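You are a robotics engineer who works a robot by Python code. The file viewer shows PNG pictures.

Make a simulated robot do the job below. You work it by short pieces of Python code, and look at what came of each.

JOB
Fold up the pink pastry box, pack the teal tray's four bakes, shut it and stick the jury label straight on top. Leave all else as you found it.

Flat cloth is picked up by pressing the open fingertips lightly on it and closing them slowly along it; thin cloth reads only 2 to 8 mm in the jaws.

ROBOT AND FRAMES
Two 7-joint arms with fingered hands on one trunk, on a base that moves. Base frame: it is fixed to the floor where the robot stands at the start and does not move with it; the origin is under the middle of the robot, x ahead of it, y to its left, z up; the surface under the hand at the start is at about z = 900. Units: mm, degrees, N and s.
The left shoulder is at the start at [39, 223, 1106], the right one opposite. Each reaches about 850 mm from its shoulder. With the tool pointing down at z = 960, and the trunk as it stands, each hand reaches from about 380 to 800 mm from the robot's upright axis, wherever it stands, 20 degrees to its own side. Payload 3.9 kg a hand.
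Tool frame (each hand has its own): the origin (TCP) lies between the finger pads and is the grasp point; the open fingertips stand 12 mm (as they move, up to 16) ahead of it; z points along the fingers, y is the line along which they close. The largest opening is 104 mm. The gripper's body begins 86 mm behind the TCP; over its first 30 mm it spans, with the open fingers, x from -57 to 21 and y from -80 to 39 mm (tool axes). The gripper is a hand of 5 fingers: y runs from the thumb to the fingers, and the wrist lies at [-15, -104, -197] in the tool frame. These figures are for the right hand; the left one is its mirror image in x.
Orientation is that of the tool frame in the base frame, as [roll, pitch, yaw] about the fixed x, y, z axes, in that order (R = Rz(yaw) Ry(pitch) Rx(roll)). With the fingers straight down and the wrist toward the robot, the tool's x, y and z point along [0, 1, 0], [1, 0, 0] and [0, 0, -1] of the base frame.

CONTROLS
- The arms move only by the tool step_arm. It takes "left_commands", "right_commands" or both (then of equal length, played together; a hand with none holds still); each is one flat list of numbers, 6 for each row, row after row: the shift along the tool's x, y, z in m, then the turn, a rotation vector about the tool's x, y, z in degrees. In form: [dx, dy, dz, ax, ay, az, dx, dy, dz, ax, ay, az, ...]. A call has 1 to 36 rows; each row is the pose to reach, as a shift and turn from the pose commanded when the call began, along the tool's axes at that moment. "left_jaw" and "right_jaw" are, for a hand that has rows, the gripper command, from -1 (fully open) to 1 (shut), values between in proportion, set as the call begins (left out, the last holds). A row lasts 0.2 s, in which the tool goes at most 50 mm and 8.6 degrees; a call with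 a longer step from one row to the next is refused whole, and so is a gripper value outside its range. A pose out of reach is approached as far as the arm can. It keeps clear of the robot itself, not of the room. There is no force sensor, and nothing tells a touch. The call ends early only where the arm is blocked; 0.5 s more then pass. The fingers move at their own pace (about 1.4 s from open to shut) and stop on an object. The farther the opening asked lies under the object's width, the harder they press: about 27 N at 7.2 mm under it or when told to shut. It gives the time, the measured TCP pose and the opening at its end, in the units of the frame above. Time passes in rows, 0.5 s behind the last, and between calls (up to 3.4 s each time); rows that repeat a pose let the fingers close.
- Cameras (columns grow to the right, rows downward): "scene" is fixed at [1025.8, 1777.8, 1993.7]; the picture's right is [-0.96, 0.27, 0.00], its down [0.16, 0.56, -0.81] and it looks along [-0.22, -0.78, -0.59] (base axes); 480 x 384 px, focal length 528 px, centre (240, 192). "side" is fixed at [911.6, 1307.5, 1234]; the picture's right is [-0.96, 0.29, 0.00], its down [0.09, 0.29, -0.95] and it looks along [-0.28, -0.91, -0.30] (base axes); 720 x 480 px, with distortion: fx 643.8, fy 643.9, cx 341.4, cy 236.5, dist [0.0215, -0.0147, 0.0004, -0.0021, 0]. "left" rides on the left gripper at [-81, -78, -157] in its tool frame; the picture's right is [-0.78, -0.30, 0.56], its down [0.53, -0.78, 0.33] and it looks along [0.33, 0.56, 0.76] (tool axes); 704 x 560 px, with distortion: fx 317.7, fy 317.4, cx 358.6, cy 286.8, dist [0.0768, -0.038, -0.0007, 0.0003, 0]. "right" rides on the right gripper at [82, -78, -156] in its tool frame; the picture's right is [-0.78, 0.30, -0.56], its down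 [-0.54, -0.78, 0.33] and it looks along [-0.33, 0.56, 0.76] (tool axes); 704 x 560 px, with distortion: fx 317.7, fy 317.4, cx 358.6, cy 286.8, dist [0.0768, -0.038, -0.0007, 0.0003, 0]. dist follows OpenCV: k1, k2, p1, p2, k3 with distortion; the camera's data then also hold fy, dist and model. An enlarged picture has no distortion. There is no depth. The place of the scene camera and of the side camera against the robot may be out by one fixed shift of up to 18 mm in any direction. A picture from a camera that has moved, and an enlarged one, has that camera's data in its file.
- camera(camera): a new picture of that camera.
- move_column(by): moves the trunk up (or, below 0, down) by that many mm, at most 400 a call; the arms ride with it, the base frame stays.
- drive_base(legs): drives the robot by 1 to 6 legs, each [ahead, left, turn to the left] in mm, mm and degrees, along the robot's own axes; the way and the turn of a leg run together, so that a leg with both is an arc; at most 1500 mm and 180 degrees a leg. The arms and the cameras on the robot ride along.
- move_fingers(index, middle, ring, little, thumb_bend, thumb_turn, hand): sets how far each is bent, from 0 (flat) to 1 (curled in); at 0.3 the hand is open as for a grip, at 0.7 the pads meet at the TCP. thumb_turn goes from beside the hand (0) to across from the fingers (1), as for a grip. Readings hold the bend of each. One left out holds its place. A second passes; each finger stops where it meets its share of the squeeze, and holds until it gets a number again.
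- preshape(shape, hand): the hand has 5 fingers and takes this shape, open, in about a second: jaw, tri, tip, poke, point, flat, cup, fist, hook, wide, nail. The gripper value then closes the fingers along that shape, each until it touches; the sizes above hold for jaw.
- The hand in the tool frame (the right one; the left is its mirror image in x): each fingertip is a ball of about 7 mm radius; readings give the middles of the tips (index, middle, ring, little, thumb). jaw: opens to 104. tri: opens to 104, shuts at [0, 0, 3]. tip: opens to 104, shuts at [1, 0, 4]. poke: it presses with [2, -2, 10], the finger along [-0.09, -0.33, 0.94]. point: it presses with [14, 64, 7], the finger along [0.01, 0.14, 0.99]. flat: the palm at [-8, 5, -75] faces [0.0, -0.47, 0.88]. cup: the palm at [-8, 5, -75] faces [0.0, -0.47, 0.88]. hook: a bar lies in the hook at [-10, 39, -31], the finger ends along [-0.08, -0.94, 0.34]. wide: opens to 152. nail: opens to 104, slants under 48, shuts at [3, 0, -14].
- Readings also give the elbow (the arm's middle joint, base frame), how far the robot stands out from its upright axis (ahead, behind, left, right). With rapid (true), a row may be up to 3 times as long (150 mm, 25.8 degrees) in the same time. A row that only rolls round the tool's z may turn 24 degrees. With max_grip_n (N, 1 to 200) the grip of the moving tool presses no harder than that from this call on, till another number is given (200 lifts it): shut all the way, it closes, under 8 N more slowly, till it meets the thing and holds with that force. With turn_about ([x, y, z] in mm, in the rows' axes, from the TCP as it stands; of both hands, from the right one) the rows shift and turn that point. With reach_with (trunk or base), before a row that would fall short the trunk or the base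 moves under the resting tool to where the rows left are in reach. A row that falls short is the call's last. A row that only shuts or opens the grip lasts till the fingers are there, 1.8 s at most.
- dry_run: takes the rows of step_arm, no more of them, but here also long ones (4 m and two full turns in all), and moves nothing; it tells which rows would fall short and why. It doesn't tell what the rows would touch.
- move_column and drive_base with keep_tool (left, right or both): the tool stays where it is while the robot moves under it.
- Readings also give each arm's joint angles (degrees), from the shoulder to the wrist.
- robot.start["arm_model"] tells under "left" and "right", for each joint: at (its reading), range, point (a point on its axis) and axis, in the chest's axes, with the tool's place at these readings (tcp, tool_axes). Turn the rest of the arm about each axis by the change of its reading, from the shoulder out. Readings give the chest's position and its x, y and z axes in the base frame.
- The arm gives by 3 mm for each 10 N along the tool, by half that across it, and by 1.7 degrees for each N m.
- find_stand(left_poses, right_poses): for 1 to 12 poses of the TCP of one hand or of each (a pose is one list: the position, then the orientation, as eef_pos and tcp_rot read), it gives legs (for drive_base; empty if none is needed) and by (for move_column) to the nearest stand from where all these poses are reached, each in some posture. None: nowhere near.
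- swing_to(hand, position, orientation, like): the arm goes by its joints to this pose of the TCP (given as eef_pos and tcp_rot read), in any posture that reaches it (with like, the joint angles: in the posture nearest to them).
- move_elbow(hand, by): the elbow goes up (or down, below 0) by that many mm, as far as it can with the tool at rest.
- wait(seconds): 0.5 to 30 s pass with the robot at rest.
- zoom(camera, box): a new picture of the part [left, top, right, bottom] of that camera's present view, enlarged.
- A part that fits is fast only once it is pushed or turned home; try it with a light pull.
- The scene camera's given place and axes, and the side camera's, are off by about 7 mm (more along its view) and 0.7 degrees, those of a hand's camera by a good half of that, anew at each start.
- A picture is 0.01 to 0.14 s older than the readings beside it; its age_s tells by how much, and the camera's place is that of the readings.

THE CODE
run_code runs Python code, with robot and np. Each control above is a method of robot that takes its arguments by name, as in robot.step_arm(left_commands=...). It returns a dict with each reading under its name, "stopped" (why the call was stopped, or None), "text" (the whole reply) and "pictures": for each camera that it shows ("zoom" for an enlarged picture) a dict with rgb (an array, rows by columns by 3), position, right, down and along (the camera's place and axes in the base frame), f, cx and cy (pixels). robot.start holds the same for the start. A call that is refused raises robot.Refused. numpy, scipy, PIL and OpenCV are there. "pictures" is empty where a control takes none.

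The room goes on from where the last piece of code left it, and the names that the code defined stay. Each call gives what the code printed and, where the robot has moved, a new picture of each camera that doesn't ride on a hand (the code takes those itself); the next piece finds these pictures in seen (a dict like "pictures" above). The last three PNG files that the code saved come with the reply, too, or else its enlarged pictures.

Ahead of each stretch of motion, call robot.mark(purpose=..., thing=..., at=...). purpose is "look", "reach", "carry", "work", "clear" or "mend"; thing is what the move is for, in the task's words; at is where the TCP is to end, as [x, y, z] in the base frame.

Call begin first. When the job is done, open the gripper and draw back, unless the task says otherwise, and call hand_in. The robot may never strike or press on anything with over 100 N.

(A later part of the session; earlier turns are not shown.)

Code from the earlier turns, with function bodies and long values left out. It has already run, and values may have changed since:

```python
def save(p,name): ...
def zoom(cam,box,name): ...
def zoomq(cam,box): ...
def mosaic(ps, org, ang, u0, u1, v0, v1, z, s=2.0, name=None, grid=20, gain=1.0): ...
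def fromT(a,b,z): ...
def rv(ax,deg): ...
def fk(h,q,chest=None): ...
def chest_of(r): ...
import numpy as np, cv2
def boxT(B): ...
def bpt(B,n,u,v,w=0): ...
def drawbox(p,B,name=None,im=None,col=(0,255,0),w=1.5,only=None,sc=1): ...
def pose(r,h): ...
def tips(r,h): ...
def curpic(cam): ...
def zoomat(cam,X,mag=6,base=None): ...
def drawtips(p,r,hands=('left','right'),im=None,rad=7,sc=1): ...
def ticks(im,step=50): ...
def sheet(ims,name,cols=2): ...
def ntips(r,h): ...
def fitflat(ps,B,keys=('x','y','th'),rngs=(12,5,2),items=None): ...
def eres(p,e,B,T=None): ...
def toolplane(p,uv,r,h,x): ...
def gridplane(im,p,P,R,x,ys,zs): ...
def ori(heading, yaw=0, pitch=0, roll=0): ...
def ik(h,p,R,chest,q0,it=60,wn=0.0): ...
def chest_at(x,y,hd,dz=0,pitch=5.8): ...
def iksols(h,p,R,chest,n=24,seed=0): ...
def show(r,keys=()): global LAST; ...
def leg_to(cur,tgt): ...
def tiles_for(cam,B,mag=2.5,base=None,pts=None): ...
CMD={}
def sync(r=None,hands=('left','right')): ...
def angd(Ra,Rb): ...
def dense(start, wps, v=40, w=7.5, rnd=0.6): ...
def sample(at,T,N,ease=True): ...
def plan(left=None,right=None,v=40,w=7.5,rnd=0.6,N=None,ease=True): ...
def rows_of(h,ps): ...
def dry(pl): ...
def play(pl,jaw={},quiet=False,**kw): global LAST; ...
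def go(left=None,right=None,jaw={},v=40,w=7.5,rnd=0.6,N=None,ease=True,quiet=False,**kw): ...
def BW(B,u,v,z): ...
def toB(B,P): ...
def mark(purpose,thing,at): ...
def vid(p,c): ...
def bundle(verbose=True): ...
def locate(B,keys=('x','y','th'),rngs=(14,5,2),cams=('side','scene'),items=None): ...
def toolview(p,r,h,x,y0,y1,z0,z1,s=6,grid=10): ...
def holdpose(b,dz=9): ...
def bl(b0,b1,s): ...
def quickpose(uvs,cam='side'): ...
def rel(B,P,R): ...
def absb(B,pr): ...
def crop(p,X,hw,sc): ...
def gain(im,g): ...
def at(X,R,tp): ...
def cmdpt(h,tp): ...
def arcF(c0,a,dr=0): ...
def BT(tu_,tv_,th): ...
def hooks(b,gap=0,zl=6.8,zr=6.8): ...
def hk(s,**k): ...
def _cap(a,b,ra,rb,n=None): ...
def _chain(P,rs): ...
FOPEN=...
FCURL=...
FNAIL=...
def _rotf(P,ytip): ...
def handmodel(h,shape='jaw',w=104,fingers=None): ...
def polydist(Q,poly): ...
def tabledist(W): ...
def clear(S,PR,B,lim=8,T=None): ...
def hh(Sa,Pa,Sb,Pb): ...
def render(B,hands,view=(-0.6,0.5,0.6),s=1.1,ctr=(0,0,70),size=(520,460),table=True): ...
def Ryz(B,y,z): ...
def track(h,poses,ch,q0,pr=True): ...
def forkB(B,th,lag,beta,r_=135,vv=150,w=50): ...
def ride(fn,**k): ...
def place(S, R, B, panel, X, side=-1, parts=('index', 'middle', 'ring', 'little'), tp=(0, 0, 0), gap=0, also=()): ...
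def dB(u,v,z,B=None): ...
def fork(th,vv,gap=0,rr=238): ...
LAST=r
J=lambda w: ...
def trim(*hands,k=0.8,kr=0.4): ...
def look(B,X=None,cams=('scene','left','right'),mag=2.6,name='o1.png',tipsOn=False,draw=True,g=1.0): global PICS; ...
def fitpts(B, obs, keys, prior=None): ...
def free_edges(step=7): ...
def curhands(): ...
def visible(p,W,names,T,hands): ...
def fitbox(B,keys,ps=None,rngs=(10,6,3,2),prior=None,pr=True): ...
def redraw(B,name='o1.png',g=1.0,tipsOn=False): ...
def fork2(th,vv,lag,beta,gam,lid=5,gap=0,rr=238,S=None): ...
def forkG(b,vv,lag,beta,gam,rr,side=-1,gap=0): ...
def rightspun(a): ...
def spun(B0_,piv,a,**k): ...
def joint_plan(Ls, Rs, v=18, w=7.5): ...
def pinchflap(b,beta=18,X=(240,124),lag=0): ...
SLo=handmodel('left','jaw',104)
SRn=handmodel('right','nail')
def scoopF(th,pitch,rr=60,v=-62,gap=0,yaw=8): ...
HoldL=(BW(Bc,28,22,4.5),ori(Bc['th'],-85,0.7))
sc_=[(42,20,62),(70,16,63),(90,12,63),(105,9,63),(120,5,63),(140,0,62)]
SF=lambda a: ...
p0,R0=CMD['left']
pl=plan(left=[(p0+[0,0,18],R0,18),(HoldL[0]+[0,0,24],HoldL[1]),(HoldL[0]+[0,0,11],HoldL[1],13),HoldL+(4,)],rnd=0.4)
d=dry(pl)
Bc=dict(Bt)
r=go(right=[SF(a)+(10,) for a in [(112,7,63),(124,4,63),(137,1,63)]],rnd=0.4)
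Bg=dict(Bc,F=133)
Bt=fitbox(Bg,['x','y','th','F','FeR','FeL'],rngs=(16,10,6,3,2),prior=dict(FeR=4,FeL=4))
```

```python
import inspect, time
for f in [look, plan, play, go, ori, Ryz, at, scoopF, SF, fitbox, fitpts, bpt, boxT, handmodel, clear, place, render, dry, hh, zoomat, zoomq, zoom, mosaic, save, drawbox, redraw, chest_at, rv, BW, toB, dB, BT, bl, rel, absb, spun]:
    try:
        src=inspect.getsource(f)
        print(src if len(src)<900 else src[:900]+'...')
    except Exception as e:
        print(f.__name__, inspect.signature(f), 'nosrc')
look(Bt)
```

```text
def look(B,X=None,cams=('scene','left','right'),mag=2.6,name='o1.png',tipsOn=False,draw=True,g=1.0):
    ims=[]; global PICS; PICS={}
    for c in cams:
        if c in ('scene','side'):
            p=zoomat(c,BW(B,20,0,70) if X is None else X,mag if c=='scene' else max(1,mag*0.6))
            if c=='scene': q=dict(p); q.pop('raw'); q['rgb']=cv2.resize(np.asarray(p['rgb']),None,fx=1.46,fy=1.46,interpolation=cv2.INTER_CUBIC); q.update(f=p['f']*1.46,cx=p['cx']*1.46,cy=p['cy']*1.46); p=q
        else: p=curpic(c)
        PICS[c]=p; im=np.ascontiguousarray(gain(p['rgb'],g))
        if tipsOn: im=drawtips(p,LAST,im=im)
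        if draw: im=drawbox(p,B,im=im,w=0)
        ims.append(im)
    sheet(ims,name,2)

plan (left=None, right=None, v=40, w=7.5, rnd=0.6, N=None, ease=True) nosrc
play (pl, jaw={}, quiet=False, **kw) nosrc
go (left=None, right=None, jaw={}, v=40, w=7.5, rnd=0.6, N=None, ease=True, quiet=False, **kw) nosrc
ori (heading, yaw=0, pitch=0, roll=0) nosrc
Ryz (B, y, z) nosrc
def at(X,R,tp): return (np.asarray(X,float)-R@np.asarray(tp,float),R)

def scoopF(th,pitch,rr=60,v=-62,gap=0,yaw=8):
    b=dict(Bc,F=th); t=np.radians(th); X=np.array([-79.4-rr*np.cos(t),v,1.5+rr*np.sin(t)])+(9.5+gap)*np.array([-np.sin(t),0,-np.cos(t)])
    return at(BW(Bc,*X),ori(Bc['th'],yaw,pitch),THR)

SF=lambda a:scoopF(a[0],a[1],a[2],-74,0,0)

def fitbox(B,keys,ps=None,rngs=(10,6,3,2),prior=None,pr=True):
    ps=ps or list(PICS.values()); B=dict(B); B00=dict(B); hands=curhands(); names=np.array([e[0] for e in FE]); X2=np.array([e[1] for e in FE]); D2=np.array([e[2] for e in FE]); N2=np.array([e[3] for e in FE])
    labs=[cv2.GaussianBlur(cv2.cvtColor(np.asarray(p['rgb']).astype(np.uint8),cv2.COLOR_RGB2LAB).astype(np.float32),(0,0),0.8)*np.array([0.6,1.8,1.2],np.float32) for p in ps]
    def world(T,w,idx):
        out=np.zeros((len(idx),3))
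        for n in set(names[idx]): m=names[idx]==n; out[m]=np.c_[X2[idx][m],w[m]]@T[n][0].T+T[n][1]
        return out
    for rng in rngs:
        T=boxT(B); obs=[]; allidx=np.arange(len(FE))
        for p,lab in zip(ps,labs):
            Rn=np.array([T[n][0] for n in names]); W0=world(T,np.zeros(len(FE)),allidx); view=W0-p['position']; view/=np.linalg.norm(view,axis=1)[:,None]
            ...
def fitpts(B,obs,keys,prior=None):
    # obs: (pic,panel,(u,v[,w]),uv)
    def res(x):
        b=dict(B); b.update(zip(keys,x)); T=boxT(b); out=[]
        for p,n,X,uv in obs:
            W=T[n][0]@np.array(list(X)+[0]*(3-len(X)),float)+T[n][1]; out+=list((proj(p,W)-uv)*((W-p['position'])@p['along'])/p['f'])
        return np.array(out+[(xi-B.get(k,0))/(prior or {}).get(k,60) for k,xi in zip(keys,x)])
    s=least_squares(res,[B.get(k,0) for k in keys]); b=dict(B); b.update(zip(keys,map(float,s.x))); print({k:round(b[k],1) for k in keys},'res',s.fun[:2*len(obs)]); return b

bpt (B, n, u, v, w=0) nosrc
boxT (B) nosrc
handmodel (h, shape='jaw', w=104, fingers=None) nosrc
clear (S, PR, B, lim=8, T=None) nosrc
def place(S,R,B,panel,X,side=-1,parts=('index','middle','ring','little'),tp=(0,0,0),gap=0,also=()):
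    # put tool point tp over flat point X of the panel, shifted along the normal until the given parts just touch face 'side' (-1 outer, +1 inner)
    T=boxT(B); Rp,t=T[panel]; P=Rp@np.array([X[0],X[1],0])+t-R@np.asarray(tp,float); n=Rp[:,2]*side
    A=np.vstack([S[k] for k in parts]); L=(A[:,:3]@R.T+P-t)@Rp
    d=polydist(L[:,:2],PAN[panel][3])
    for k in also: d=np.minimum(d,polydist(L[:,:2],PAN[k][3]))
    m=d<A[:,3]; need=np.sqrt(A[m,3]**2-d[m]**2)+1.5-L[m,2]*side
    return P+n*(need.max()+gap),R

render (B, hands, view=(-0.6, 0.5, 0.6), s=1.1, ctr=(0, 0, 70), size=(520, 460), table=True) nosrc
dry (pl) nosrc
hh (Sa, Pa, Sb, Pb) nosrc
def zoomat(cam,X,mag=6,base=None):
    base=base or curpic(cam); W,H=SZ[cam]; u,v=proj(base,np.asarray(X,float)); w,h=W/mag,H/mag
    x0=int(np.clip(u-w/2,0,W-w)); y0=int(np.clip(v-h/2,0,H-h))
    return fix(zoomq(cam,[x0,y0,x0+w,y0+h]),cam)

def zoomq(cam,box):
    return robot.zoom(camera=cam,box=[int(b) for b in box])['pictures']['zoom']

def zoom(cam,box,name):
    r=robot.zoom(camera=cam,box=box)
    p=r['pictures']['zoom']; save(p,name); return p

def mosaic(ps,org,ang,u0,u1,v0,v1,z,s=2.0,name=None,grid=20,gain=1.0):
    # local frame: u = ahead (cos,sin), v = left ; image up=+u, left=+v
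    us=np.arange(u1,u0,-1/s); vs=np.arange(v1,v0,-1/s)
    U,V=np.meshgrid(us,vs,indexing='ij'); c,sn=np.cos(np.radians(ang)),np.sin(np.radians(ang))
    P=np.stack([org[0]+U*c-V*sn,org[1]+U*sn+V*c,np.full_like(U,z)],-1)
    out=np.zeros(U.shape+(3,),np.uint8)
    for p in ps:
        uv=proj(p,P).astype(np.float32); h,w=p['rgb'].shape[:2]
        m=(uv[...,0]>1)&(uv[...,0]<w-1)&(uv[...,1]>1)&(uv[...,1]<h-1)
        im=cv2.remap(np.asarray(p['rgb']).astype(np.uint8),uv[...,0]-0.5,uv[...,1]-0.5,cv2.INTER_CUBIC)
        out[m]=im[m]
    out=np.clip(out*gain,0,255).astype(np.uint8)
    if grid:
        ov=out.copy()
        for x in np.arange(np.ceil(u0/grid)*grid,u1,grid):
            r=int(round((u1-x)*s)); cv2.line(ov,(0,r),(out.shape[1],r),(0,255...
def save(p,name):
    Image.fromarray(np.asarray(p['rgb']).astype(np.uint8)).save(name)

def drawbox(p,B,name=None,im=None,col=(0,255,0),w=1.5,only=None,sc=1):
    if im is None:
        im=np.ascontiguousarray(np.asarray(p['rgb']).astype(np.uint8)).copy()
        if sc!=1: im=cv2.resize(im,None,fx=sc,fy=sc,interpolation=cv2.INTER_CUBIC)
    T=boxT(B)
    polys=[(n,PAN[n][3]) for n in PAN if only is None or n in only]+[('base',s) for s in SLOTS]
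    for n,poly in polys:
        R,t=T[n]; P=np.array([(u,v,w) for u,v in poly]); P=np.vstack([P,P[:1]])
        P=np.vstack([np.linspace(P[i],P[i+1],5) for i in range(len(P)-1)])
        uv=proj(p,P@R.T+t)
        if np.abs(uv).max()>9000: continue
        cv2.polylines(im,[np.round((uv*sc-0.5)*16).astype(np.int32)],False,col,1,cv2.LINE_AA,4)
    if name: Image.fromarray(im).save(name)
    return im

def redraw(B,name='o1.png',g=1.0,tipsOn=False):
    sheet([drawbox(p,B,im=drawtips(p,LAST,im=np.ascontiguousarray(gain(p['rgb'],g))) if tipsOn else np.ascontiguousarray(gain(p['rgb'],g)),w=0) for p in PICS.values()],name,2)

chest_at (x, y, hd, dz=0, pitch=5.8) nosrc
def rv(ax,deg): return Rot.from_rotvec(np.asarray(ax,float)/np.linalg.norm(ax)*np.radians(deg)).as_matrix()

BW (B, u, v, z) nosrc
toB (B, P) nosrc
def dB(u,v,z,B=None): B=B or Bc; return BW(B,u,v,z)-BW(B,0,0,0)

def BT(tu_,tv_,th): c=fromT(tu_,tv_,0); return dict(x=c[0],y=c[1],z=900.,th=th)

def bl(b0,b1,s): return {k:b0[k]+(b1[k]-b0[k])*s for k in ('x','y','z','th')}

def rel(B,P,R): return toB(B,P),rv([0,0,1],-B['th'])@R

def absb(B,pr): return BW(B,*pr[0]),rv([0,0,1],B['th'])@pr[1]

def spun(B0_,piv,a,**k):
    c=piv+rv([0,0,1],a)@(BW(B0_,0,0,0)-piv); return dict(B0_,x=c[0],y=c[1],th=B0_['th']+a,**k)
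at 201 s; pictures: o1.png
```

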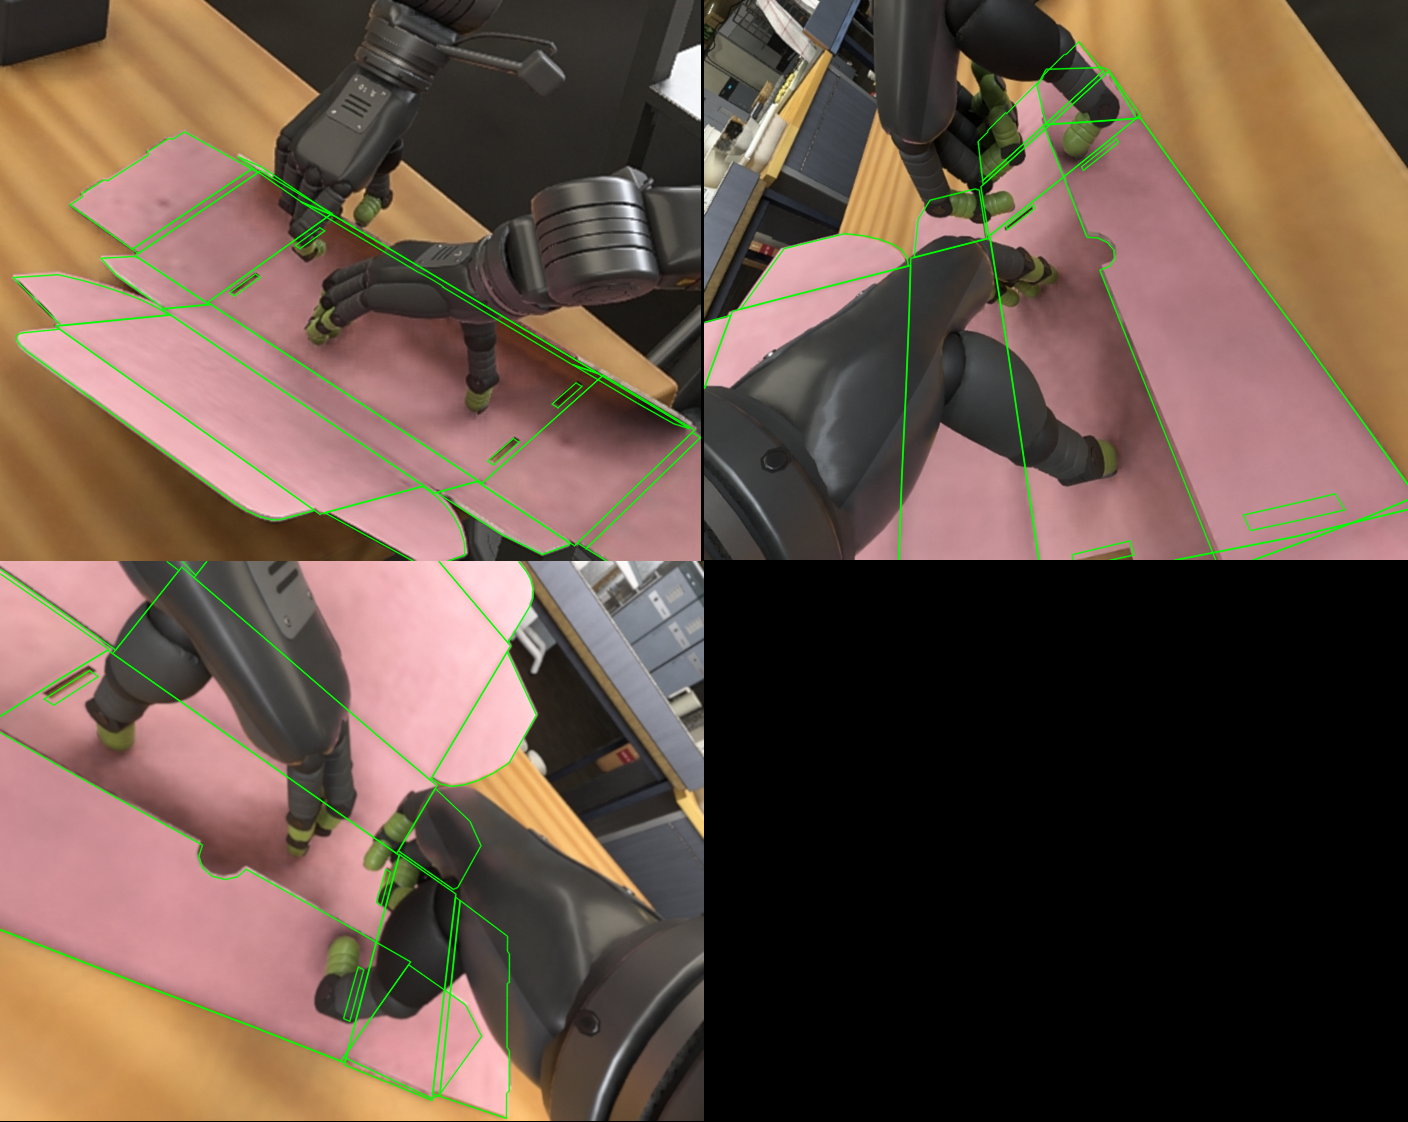

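```python
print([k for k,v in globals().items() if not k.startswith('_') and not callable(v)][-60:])
for a in [(137,1,63),(125,5,63),(110,8,62),(95,10,61),(80,10,60),(70,10,58)]:
    pr=SF(a); b=dict(Bt,F=a[0])
    print(a,toB(Bt,pr[0]).round(),clear(SRn,pr,b),hh(SRn,pr,SLo,CMD['left']))
```

```text
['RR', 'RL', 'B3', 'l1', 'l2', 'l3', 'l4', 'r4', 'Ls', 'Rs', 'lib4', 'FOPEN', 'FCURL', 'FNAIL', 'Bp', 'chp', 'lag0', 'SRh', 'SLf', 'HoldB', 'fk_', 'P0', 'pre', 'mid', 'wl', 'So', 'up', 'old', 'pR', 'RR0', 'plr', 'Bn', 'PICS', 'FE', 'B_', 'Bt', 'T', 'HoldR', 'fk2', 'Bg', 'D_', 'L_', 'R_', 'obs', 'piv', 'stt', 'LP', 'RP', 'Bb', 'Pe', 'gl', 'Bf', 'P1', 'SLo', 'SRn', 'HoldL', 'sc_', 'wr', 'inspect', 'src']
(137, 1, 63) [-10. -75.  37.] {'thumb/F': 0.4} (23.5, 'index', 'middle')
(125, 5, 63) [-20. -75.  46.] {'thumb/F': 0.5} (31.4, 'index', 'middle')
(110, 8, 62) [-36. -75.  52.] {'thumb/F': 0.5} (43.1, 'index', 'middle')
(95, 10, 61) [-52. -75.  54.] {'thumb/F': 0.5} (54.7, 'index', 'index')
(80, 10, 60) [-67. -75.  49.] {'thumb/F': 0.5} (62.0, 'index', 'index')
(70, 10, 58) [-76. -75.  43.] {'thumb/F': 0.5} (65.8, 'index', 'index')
at 201 s; pictures: none, as the robot has not moved
```

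```python
wr=[SF(a) for a in [(120,5,63),(100,9,61),(74,10,59)]]
mark('clear','front wall of the box',wr[-1][0])
r=go(right=wr,v=16)
look(dict(Bt,F=85),draw=True)
```

```text
t 202.9 stopped: None | base [-315.5, 658.7, 12.1] chest [-333.5, 655.8, 1190.7]
left T [479.5 775.9 912.2] rot [178.7, -0.3, 29.3] w 91.5 jaw q [77, 15, -69, 42, 98, -66, -55] elbT [ 178.  995. 1116.]
right T [404.6 656.2 947.4] rot [169.7, 0.0, 115.8] w 44.2 nail q [77, 30, -83, 100, 37, -66, 63] elbT [ 142.  338. 1116.]
>> right joints allow a turn about the tool's z of: [150.0, -150.0]
right rows 6 meas-cmd T [-0.1 -1.3  1.4] ang 0.3
at 204 s; pictures: scene, side, o1.png
```

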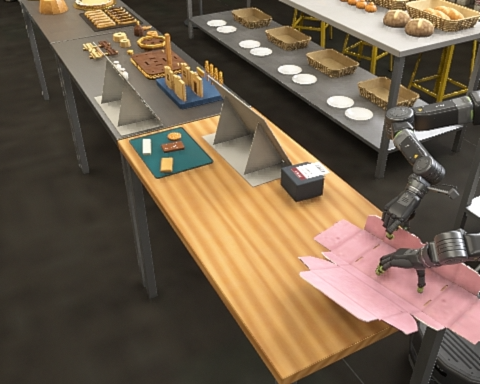

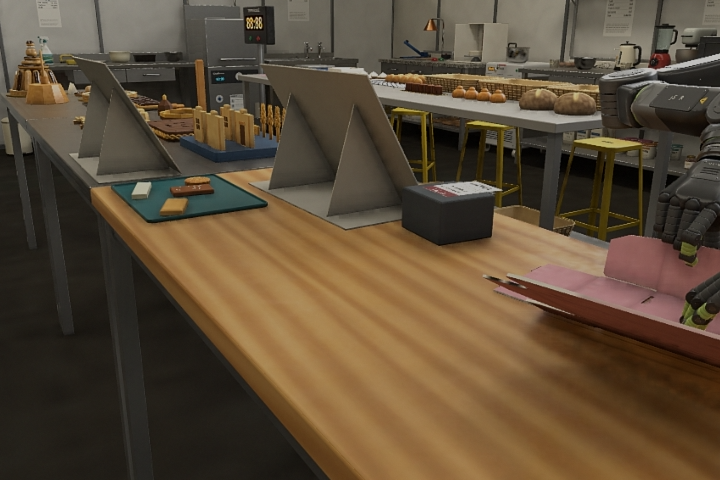

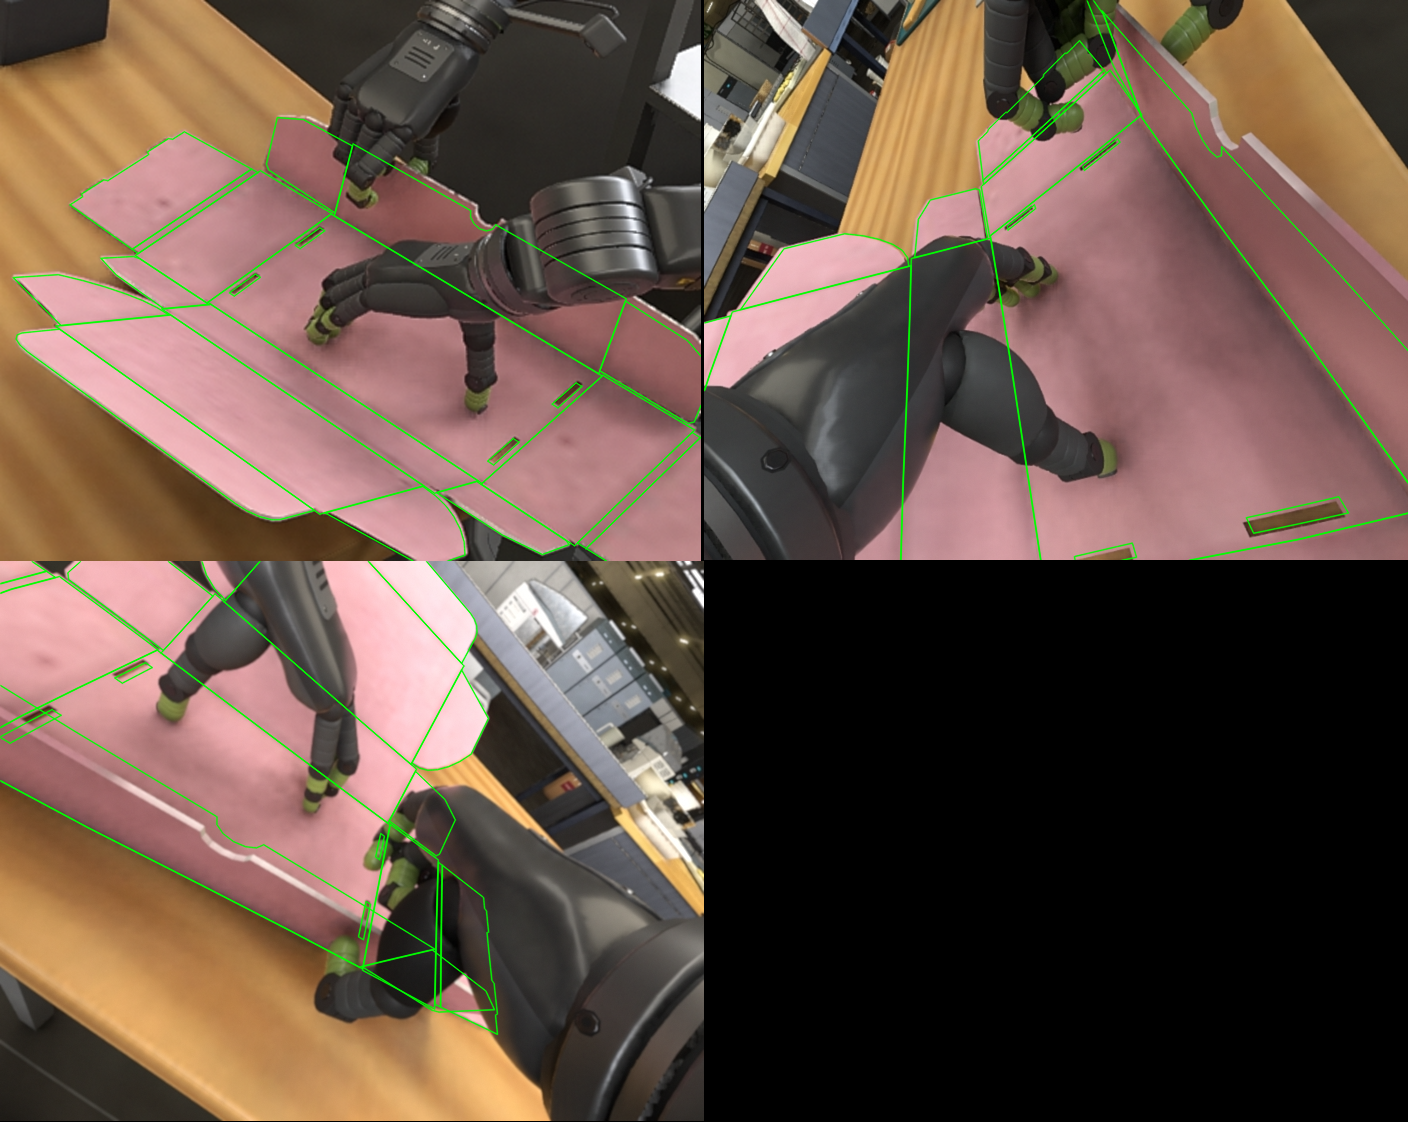

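```python
Bt=fitbox(dict(Bt,F=75),['x','y','th','F','B','FeL','FeR'])
redraw(Bt)
print(clear(SRn,pose(LAST,'right'),Bt))
p=zoomat('left',BW(Bt,-95,-70,62),4); save(p,'o2.png')
p=zoomat('right',BW(Bt,-95,-70,62),4); save(p,'o3.png')
```

```text
{'x': 279.1, 'y': 831.3, 'th': 26.1, 'F': 78.7, 'B': 29.0, 'FeL': -4.1, 'FeR': -0.6} T [459.  747.2] med 0.68 {'F': 46, 'B': 3, 'lid': 5, 'tuck': 38, 'FeL': 7, 'BeL': 31, 'OL': 12, 'IL': 1, 'lfL': 16, 'FeR': 25, 'BeR': 44, 'OR': 18, 'IR': 57, 'lfR': 75, 'base': 55}
{'ring/F': 4.7, 'thumb/F': 5.9}
at 206 s; pictures: o1.png, o2.png, o3.png
```

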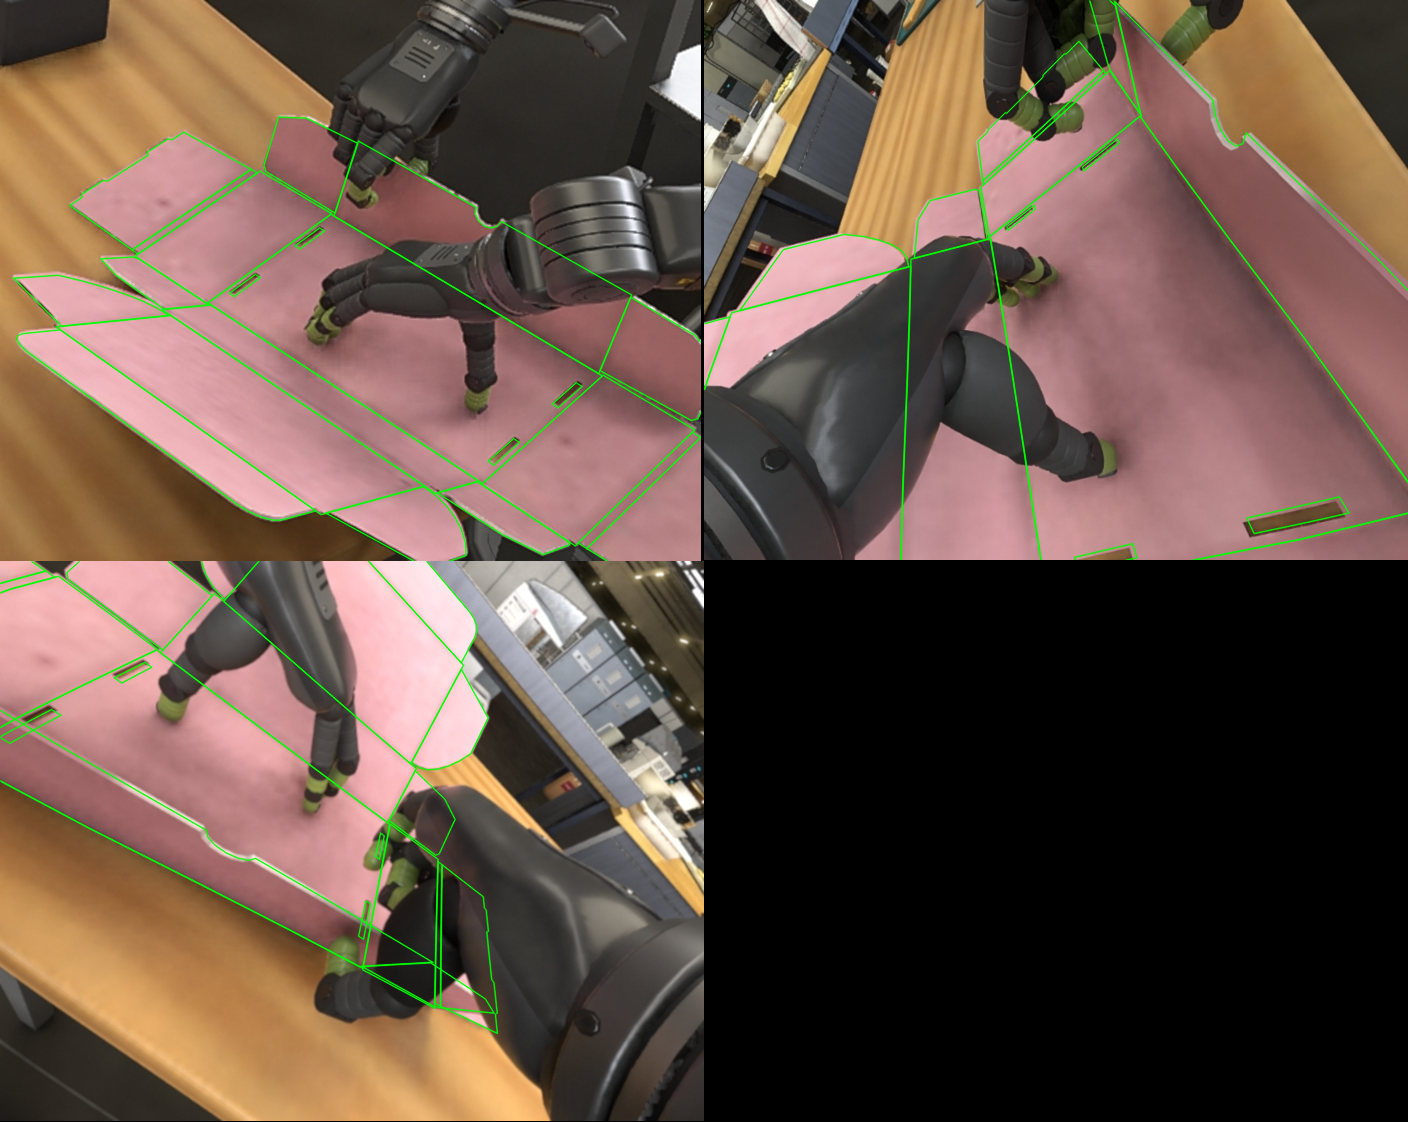

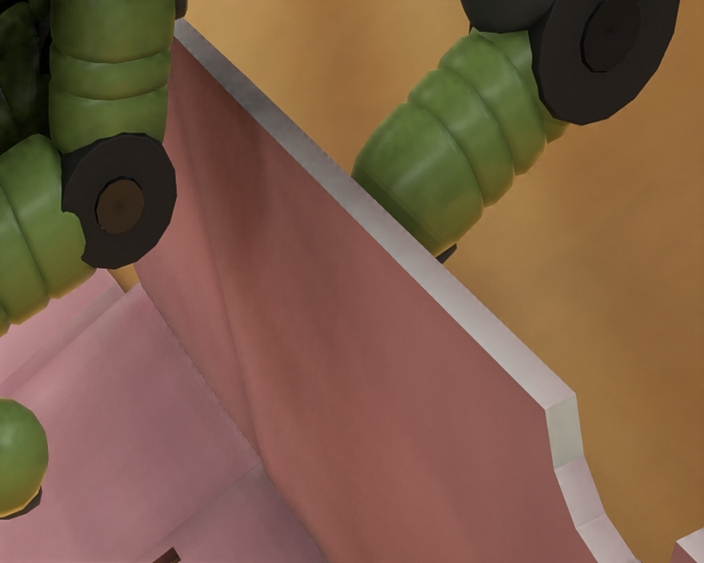

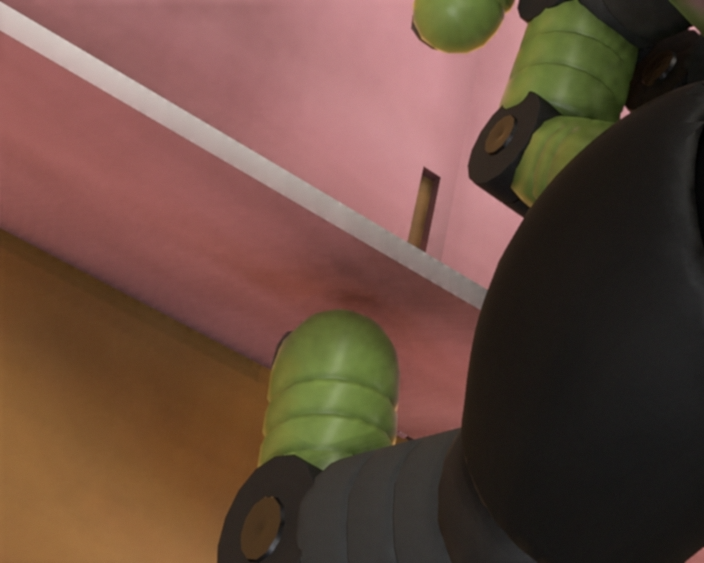

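```python
Bc=dict(Bt); ch=chest_of(LAST); qL=np.array(LAST['left_joint angles']); qR=np.array(LAST['right_joint angles'])
am=robot.start['arm_model']
print([ (j['range']) for j in am['left']['joints']] if 'joints' in am['left'] else am['left'].keys())
SLp=handmodel('left','jaw',3)
print({k:v.shape for k,v in SLp.items()})
def pinL(th,beta,gam,flip=False,rr=150,vv=118,lid=0,B=None):
    b=dict(B or Bc,B=th,lid=lid); t2=np.radians(th+lid); bb=np.radians(beta)
    e2=np.array([np.cos(t2),0,np.sin(t2)]); n2=np.array([-np.sin(t2),0,np.cos(t2)])
    R=Ryz(b,n2 if flip else -n2,np.array([0,-np.cos(bb),0])+e2*np.sin(bb))@rv([1,0,0],gam)
    return at(bpt(b,'lid',79.4+rr,vv),R,(0,0,3.5))
for flip in (False,True):
  for beta in (-20,0,20):
    for gam in (-20,0,20):
        ps=[pinL(t,beta,gam,flip) for t in (29,60,90,120,150)]
        s=iksols('left',*ps[0],ch,n=12)
        print(flip,beta,gam,'wrist150',toB(Bc,ps[-1][0]+ps[-1][1]@np.array([15,-104,-197])).round(),len(s), s[0] if len(s) else None)
```

```text
dict_keys(['at', 'range', 'point', 'axis', 'slides', 'tcp', 'tool_axes'])
{'index': (20, 4), 'middle': (20, 4), 'ring': (20, 4), 'little': (17, 4), 'thumb': (21, 4), 'palm': (39, 4), 'wrist': (5, 4), 'cam': (6, 4)}
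False -20 -20 wrist150 [-167.  267.  -48.] 0 None
False -20 0 wrist150 [-150.  312.   14.] 0 None
False -20 20 wrist150 [-119.  334.   83.] 0 None
False 0 -20 wrist150 [-121.  271.  -75.] 0 None
False 0 0 wrist150 [-90. 319. -21.] 0 None
False 0 20 wrist150 [-52. 342.  44.] 0 None
False 20 -20 wrist150 [ -76.  256. -101.] 11 (np.float64(28.568999237851852), array([  68.6,   15. ,  -25.7,   30.6, -122.7,   51.4,  -73.9]), array([[-326.5,  812. , 1190.5],
       [-340.9,  880. , 1190.6],
       [-260.7,  923.1, 1153.5],
       [ -63.1, 1017.5, 1082.8],
       [  30.2, 1048.5, 1072.6],
       [ 230.3, 1093.1, 1088. ],
       [ 270.9, 1081.6, 1052.5]]))
False 20 0 wrist150 [-31. 301. -55.] 0 None
False 20 20 wrist150 [ 13. 323.   6.] 0 None
True -20 -20 wrist150 [-25. 256. 254.] 0 None
True -20 0 wrist150 [-70. 301. 208.] 0 None
True -20 20 wrist150 [-115.  323.  147.] 0 None
True 0 -20 wrist150 [ 20. 271. 228.] 0 None
True 0 0 wrist150 [-12. 319. 174.] 0 None
True 0 20 wrist150 [-49. 342. 109.] 0 None
True 20 -20 wrist150 [ 66. 267. 201.] 0 None
True 20 0 wrist150 [ 49. 312. 139.] 0 None
True 20 20 wrist150 [ 18. 334.  71.] 0 None
at 206 s; pictures: none, as the robot has not moved
```

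```python
print(am['left']['range'])
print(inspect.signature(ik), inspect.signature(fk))
ps=[pinL(t,20,-20) for t in (29,60,90,120,150)]
s=iksols('left',*ps[0],ch,n=12)
out=track('left',ps,ch,s[0][1]); print(type(out),out if not isinstance(out,tuple) else [type(o) for o in out])
print(ik('left',*ps[0],ch,s[0][1]))
```

```text
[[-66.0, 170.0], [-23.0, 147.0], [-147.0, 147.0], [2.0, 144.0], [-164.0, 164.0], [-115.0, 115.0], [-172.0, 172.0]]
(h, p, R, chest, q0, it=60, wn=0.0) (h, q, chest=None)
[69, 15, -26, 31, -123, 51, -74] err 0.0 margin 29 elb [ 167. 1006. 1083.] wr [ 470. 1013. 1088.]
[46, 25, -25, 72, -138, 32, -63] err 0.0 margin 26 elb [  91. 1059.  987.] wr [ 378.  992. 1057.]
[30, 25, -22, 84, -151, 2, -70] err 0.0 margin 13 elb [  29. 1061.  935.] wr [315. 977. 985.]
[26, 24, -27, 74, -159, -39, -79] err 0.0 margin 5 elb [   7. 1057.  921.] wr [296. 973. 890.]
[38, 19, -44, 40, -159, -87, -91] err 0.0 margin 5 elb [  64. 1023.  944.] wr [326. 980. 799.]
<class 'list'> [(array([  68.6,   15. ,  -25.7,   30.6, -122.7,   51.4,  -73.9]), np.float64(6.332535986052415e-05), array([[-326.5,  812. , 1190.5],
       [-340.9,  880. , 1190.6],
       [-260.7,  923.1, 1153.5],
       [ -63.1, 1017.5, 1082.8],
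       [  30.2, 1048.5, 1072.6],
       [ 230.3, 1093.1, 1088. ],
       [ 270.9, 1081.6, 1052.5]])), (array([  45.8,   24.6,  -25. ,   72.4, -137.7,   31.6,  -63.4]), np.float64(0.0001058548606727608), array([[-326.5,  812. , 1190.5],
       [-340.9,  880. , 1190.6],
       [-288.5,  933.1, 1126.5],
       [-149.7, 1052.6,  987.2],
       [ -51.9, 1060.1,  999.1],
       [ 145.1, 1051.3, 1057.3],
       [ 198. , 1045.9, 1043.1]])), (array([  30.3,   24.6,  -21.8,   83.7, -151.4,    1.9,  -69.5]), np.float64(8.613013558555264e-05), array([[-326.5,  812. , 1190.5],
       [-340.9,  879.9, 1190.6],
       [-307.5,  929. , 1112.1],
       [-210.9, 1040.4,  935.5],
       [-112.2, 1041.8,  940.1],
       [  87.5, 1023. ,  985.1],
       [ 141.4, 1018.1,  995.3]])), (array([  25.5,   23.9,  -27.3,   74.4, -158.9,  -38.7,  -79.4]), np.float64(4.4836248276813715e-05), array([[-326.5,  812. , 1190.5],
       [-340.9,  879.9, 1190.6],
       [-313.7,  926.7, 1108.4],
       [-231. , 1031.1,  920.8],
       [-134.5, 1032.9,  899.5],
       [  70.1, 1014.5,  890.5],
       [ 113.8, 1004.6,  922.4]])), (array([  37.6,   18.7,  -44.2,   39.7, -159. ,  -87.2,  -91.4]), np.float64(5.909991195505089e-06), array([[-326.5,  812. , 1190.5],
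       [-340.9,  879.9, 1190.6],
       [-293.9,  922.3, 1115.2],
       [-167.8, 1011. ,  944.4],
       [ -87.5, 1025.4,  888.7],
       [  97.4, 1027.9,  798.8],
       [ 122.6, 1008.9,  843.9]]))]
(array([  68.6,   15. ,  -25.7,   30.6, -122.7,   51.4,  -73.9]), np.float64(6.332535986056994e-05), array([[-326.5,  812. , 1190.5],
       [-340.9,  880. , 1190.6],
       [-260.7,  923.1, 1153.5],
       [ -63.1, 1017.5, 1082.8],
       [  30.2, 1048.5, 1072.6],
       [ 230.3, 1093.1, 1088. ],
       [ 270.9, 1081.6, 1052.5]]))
at 206 s; pictures: none, as the robot has not moved
```

```python
RG=np.array(am['left']['range'])
def marg(q,h='left'):
    r_=np.array(am[h]['range']); return float(np.min(np.minimum(q-r_[:,0],r_[:,1]-q)))
def stand(tu_,tv_,hd,dz=80): c=fromT(tu_,tv_,0); return chest_at(c[0],c[1],hd+13,dz)
print(stand(-159,713,-0.9), ch)
for st in [(-159,713,-0.9),(-50,740,-0.9),(-20,900,-20),(40,1000,-35)]:
  c_=stand(*st)
  for flip,beta,gam in [(False,20,-20),(False,20,0),(False,20,20),(False,0,20),(True,0,20),(True,20,20),(True,20,0),(True,-20,20),(True,0,0),(True,20,-20)]:
    ps=[pinL(t,beta,gam,flip) for t in (29,45,60,75,90,105,120,135,150)]
    s=iksols('left',*ps[4],c_,n=8)
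    best=None
    for x in s[:3]:
        a=track('left',ps[4::-1],c_,x[1],pr=False); b=track('left',ps[4:],c_,x[1],pr=False); al=a[::-1]+b[1:]
        e=max(o[1] for o in al); m=min(marg(o[0]) for o in al)
        if best is None or (e>1,-m)<(best[0]>1,-best[1]): best=(e,m,al)
    if best and best[0]<3: print(st,flip,beta,gam,'m %.0f'%best[1],[best[2][i][0].round().astype(int).tolist() for i in (0,4,8)])
```

```text
(array([-315.3,  659. , 1189.6]), array([[ 1. , -0.2,  0.1],
       [ 0.2,  1. ,  0. ],
       [-0.1,  0. ,  1. ]])) (array([-333.5,  655.8, 1190.7]), array([[ 1. , -0.2,  0. ],
       [ 0.2,  1. ,  0. ],
       [-0. ,  0. ,  1. ]]))
(-159, 713, -0.9) False 20 -20 m 13 [[66, 2, 18, 43, 20, -65, 97], [29, -1, 10, 89, 68, -29, 43], [34, -6, 28, 49, 130, -91, -64]]
(-159, 713, -0.9) False 20 0 m 5 [[88, 20, -133, 21, -149, -41, 52], [57, 43, -65, 70, -141, -31, -50], [50, 30, -63, 46, -159, -86, -91]]
(-159, 713, -0.9) False 20 20 m 9 [[87, 36, -118, 59, 80, 29, 163], [85, 28, -131, 36, 70, 75, 142], [80, 30, -129, 43, 55, 97, 79]]
(-159, 713, -0.9) False 0 20 m 8 [[75, 13, 31, 12, 51, -75, 53], [64, -1, 48, 50, 51, -93, 5], [44, -11, 49, 74, 72, -107, -50]]
(-159, 713, -0.9) True -20 20 m 12 [[74, 20, -31, 18, -54, 93, 55], [84, 20, -37, 18, -68, 103, 5], [31, 46, -25, 102, -82, 55, -18]]
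(-50, 740, -0.9) False 20 -20 m 6 [[109, 39, -137, 80, 158, -3, 97], [27, 46, -43, 113, 125, 29, 27], [25, 35, -54, 79, 32, 78, 68]]
(-50, 740, -0.9) False 20 0 m 7 [[102, 42, -133, 81, 84, 15, 165], [39, 53, -54, 99, 59, 23, 100], [34, 44, -59, 80, 22, 73, 75]]
(-50, 740, -0.9) False 20 20 m 10 [[45, 3, 24, 58, -110, 73, -110], [35, -4, 29, 80, -89, 82, -162], [25, -10, 30, 123, -87, 98, -162]]
(-50, 740, -0.9) False 0 20 m 6 [[63, 13, 15, 28, -110, 85, -122], [36, 5, 20, 88, -101, 83, -152], [51, 63, -79, 102, -151, -46, -116]]
(-50, 740, -0.9) True 0 20 m 6 [[77, 19, -117, 8, 42, 97, 39], [93, 51, -109, 73, 12, 72, -22], [80, 68, -105, 109, -7, 38, -82]]
(-50, 740, -0.9) True 20 20 m 7 [[70, 19, -93, 9, 35, 90, 32], [74, 47, -89, 66, 16, 82, -31], [66, 57, -88, 89, -12, 66, -84]]
(-50, 740, -0.9) True -20 20 m 7 [[74, 16, -5, 13, -79, 107, 54], [57, 36, -26, 78, -63, 89, 32], [10, 49, -14, 126, -92, 51, -7]]
(-50, 740, -0.9) True 0 0 m 10 [[77, 22, -125, 19, 60, 105, 33], [91, 34, -109, 43, 9, 105, -18], [98, 63, -114, 106, -29, 47, -55]]
(-20, 900, -20) False 20 -20 m 4 [[108, 54, -139, 102, 160, 25, 94], [12, 36, -36, 126, 124, 50, 5], [15, 33, -53, 92, 38, 74, 40]]
(-20, 900, -20) False 20 0 m 14 [[52, 61, -63, 105, 21, -24, -158], [15, 49, -36, 119, -74, -30, -143], [18, 46, -53, 99, -148, -60, -133]]
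(-20, 900, -20) False 20 20 m 23 [[49, 59, -68, 92, 70, 12, 149], [31, 59, -51, 106, 58, 30, 95], [27, 56, -57, 105, 23, 47, 60]]
(-20, 900, -20) False 0 20 m 20 [[39, 50, -36, 81, 124, -36, 78], [21, 60, -28, 116, 101, -5, 49], [-9, 18, 0, 122, 112, -37, -52]]
(-20, 900, -20) True 0 20 m 13 [[40, 26, -1, 58, -54, 77, 61], [23, 30, 3, 106, -70, 71, 34], [-4, 25, -1, 131, -98, 61, -17]]
(-20, 900, -20) True 20 20 m 30 [[43, 50, -54, 73, 25, 51, 9], [37, 59, -48, 98, 4, 52, -33], [28, 63, -51, 114, -28, 38, -73]]
(-20, 900, -20) True 20 0 m 24 [[59, 37, -86, 42, 46, 91, 6], [72, 56, -88, 79, 12, 79, -38], [77, 67, -95, 115, -31, 40, -60]]
(-20, 900, -20) True -20 20 m 6 [[63, 27, -19, 27, -55, 99, 57], [35, 44, -11, 108, -75, 70, 53], [-4, 17, -4, 138, -129, 65, 3]]
(-20, 900, -20) True 0 0 m 8 [[59, 21, -6, 13, -44, 107, 40], [36, 30, -3, 86, -58, 92, 25], [12, 34, -7, 129, -98, 78, -2]]
(-20, 900, -20) True 20 -20 m 5 [[53, 18, -30, 16, 0, 110, 22], [80, 43, -95, 57, 6, 104, -35], [95, 61, -105, 112, -45, 53, -40]]
(40, 1000, -35) False 20 -20 m 9 [[20, -12, 0, 125, 153, 88, -38], [0, 20, -33, 132, 108, 57, -6], [6, 28, -51, 98, 38, 75, 21]]
(40, 1000, -35) False 20 0 m 7 [[22, 63, -38, 123, 2, -45, -145], [13, 52, -47, 130, -69, -57, -159], [16, 47, -63, 109, -131, -63, -165]]
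(40, 1000, -35) False 20 20 m 21 [[11, 58, -31, 112, -44, -19, -110], [5, 55, -31, 123, -95, -30, -127], [9, 54, -47, 119, -142, -37, -150]]
(40, 1000, -35) False 0 20 m 6 [[26, 71, -43, 106, 158, -4, 57], [19, 73, -41, 134, 136, 30, 15], [12, 58, -58, 133, 88, 40, -26]]
(40, 1000, -35) True 0 20 m 3 [[27, 63, -41, 90, 16, 45, 18], [18, 76, -31, 127, -2, 16, -20], [20, 63, -59, 141, -17, -21, -88]]
(40, 1000, -35) True 20 20 m 15 [[18, 60, -39, 98, 48, 42, -22], [14, 67, -35, 119, 23, 34, -61], [17, 65, -52, 129, -15, 11, -92]]
(40, 1000, -35) True 20 0 m 12 [[18, 7, 25, 76, -46, 76, 41], [16, 13, 18, 104, -63, 88, 16], [2, 15, 5, 132, -101, 89, -17]]
(40, 1000, -35) True -20 20 m 3 [[28, 37, 1, 76, -53, 75, 73], [18, 48, -1, 130, -90, 58, 73], [-22, -18, -8, 141, -154, 60, -15]]
(40, 1000, -35) True 0 0 m 5 [[24, 19, 16, 68, -46, 84, 53], [18, 26, 12, 111, -68, 82, 36], [3, 23, -5, 139, -117, 78, 8]]
(40, 1000, -35) True 20 -20 m 9 [[32, 12, 18, 46, -33, 102, 27], [28, 19, 11, 88, -56, 105, 11], [19, 24, -5, 129, -99, 102, -3]]
at 206 s; pictures: none, as the robot has not moved
```

```python
o=fk('left',qL,ch); print([np.shape(x) for x in o]); print(o[0],pose(LAST,'left')[0])
SLt=handmodel('left','tip',2); SRt=handmodel('right','tip',2)
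for k,v in SLt.items(): print(k,len(v)); print(np.round(v[::max(1,len(v)//7)]).astype(int).tolist(), np.round(v[-1]).tolist())
t0=time.time(); 
for i in range(20): clear(SLt,CMD['left'],Bt)
print((time.time()-t0)/20)
t0=time.time(); 
for i in range(20): fk('left',qL,ch)
print((time.time()-t0)/20)
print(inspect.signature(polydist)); print(FCURL,FOPEN,FNAIL)
print(LAST['text'])
```

```text
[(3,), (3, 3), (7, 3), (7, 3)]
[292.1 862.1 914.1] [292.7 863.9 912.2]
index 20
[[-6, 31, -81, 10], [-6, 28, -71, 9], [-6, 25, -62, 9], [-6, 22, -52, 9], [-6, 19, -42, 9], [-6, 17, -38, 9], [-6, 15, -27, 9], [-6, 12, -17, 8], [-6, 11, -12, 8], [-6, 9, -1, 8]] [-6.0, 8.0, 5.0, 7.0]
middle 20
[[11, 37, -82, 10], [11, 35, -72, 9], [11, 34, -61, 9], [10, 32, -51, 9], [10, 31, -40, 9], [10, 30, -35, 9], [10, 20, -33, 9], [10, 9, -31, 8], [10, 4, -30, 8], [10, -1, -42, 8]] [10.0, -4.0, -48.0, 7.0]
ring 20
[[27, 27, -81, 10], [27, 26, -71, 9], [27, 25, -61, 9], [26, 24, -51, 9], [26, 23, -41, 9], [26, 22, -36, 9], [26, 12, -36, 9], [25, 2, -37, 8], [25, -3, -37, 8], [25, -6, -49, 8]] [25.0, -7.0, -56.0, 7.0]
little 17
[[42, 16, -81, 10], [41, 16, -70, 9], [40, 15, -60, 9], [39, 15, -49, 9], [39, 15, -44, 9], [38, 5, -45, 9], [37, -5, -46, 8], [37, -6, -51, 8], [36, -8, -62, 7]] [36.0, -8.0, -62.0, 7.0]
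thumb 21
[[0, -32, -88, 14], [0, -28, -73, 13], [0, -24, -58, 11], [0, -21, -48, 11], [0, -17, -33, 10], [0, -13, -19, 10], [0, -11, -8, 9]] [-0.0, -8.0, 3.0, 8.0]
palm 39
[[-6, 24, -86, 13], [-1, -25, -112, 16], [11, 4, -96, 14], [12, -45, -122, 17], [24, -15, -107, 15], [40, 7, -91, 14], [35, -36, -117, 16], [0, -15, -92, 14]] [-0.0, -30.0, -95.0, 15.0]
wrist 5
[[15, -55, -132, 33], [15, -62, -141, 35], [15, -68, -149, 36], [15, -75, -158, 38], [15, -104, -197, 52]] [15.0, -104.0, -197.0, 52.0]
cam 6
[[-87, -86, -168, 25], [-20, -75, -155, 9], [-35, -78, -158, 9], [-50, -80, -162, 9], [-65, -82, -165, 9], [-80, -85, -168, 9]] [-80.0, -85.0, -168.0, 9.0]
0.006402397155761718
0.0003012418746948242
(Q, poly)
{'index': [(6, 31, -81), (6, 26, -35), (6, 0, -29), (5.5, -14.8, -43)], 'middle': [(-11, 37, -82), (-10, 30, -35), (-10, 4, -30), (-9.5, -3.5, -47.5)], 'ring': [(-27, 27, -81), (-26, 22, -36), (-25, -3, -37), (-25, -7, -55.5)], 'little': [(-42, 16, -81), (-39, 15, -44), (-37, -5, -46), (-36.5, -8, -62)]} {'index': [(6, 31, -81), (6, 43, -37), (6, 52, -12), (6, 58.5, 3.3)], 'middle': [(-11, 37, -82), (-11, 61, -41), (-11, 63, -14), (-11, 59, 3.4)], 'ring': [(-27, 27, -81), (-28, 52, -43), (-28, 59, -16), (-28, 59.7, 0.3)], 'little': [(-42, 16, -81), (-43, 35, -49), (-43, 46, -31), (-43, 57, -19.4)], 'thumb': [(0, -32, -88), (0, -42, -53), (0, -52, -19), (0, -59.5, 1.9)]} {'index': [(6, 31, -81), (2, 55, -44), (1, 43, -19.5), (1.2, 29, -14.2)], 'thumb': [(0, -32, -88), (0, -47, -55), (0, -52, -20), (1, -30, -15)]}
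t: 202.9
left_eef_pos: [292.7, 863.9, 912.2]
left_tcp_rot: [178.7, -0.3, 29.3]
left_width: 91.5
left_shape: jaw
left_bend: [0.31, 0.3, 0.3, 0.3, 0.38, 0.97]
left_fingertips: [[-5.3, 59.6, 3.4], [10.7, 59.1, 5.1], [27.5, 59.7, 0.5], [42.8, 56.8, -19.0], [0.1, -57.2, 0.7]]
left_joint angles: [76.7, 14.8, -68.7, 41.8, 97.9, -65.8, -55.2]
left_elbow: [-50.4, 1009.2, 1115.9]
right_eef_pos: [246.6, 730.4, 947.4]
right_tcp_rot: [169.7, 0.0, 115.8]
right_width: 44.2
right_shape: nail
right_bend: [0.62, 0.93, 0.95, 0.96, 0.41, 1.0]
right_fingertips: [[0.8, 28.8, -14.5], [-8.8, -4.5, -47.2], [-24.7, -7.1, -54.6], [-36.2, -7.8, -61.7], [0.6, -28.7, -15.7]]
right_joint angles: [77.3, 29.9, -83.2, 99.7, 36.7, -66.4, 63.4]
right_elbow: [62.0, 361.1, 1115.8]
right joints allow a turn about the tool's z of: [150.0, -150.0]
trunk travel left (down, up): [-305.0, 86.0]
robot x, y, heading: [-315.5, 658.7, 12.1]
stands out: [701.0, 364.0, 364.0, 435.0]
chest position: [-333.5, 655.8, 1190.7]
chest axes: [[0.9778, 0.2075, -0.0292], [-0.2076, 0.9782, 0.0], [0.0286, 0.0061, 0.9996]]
at 206 s; pictures: none, as the robot has not moved
```

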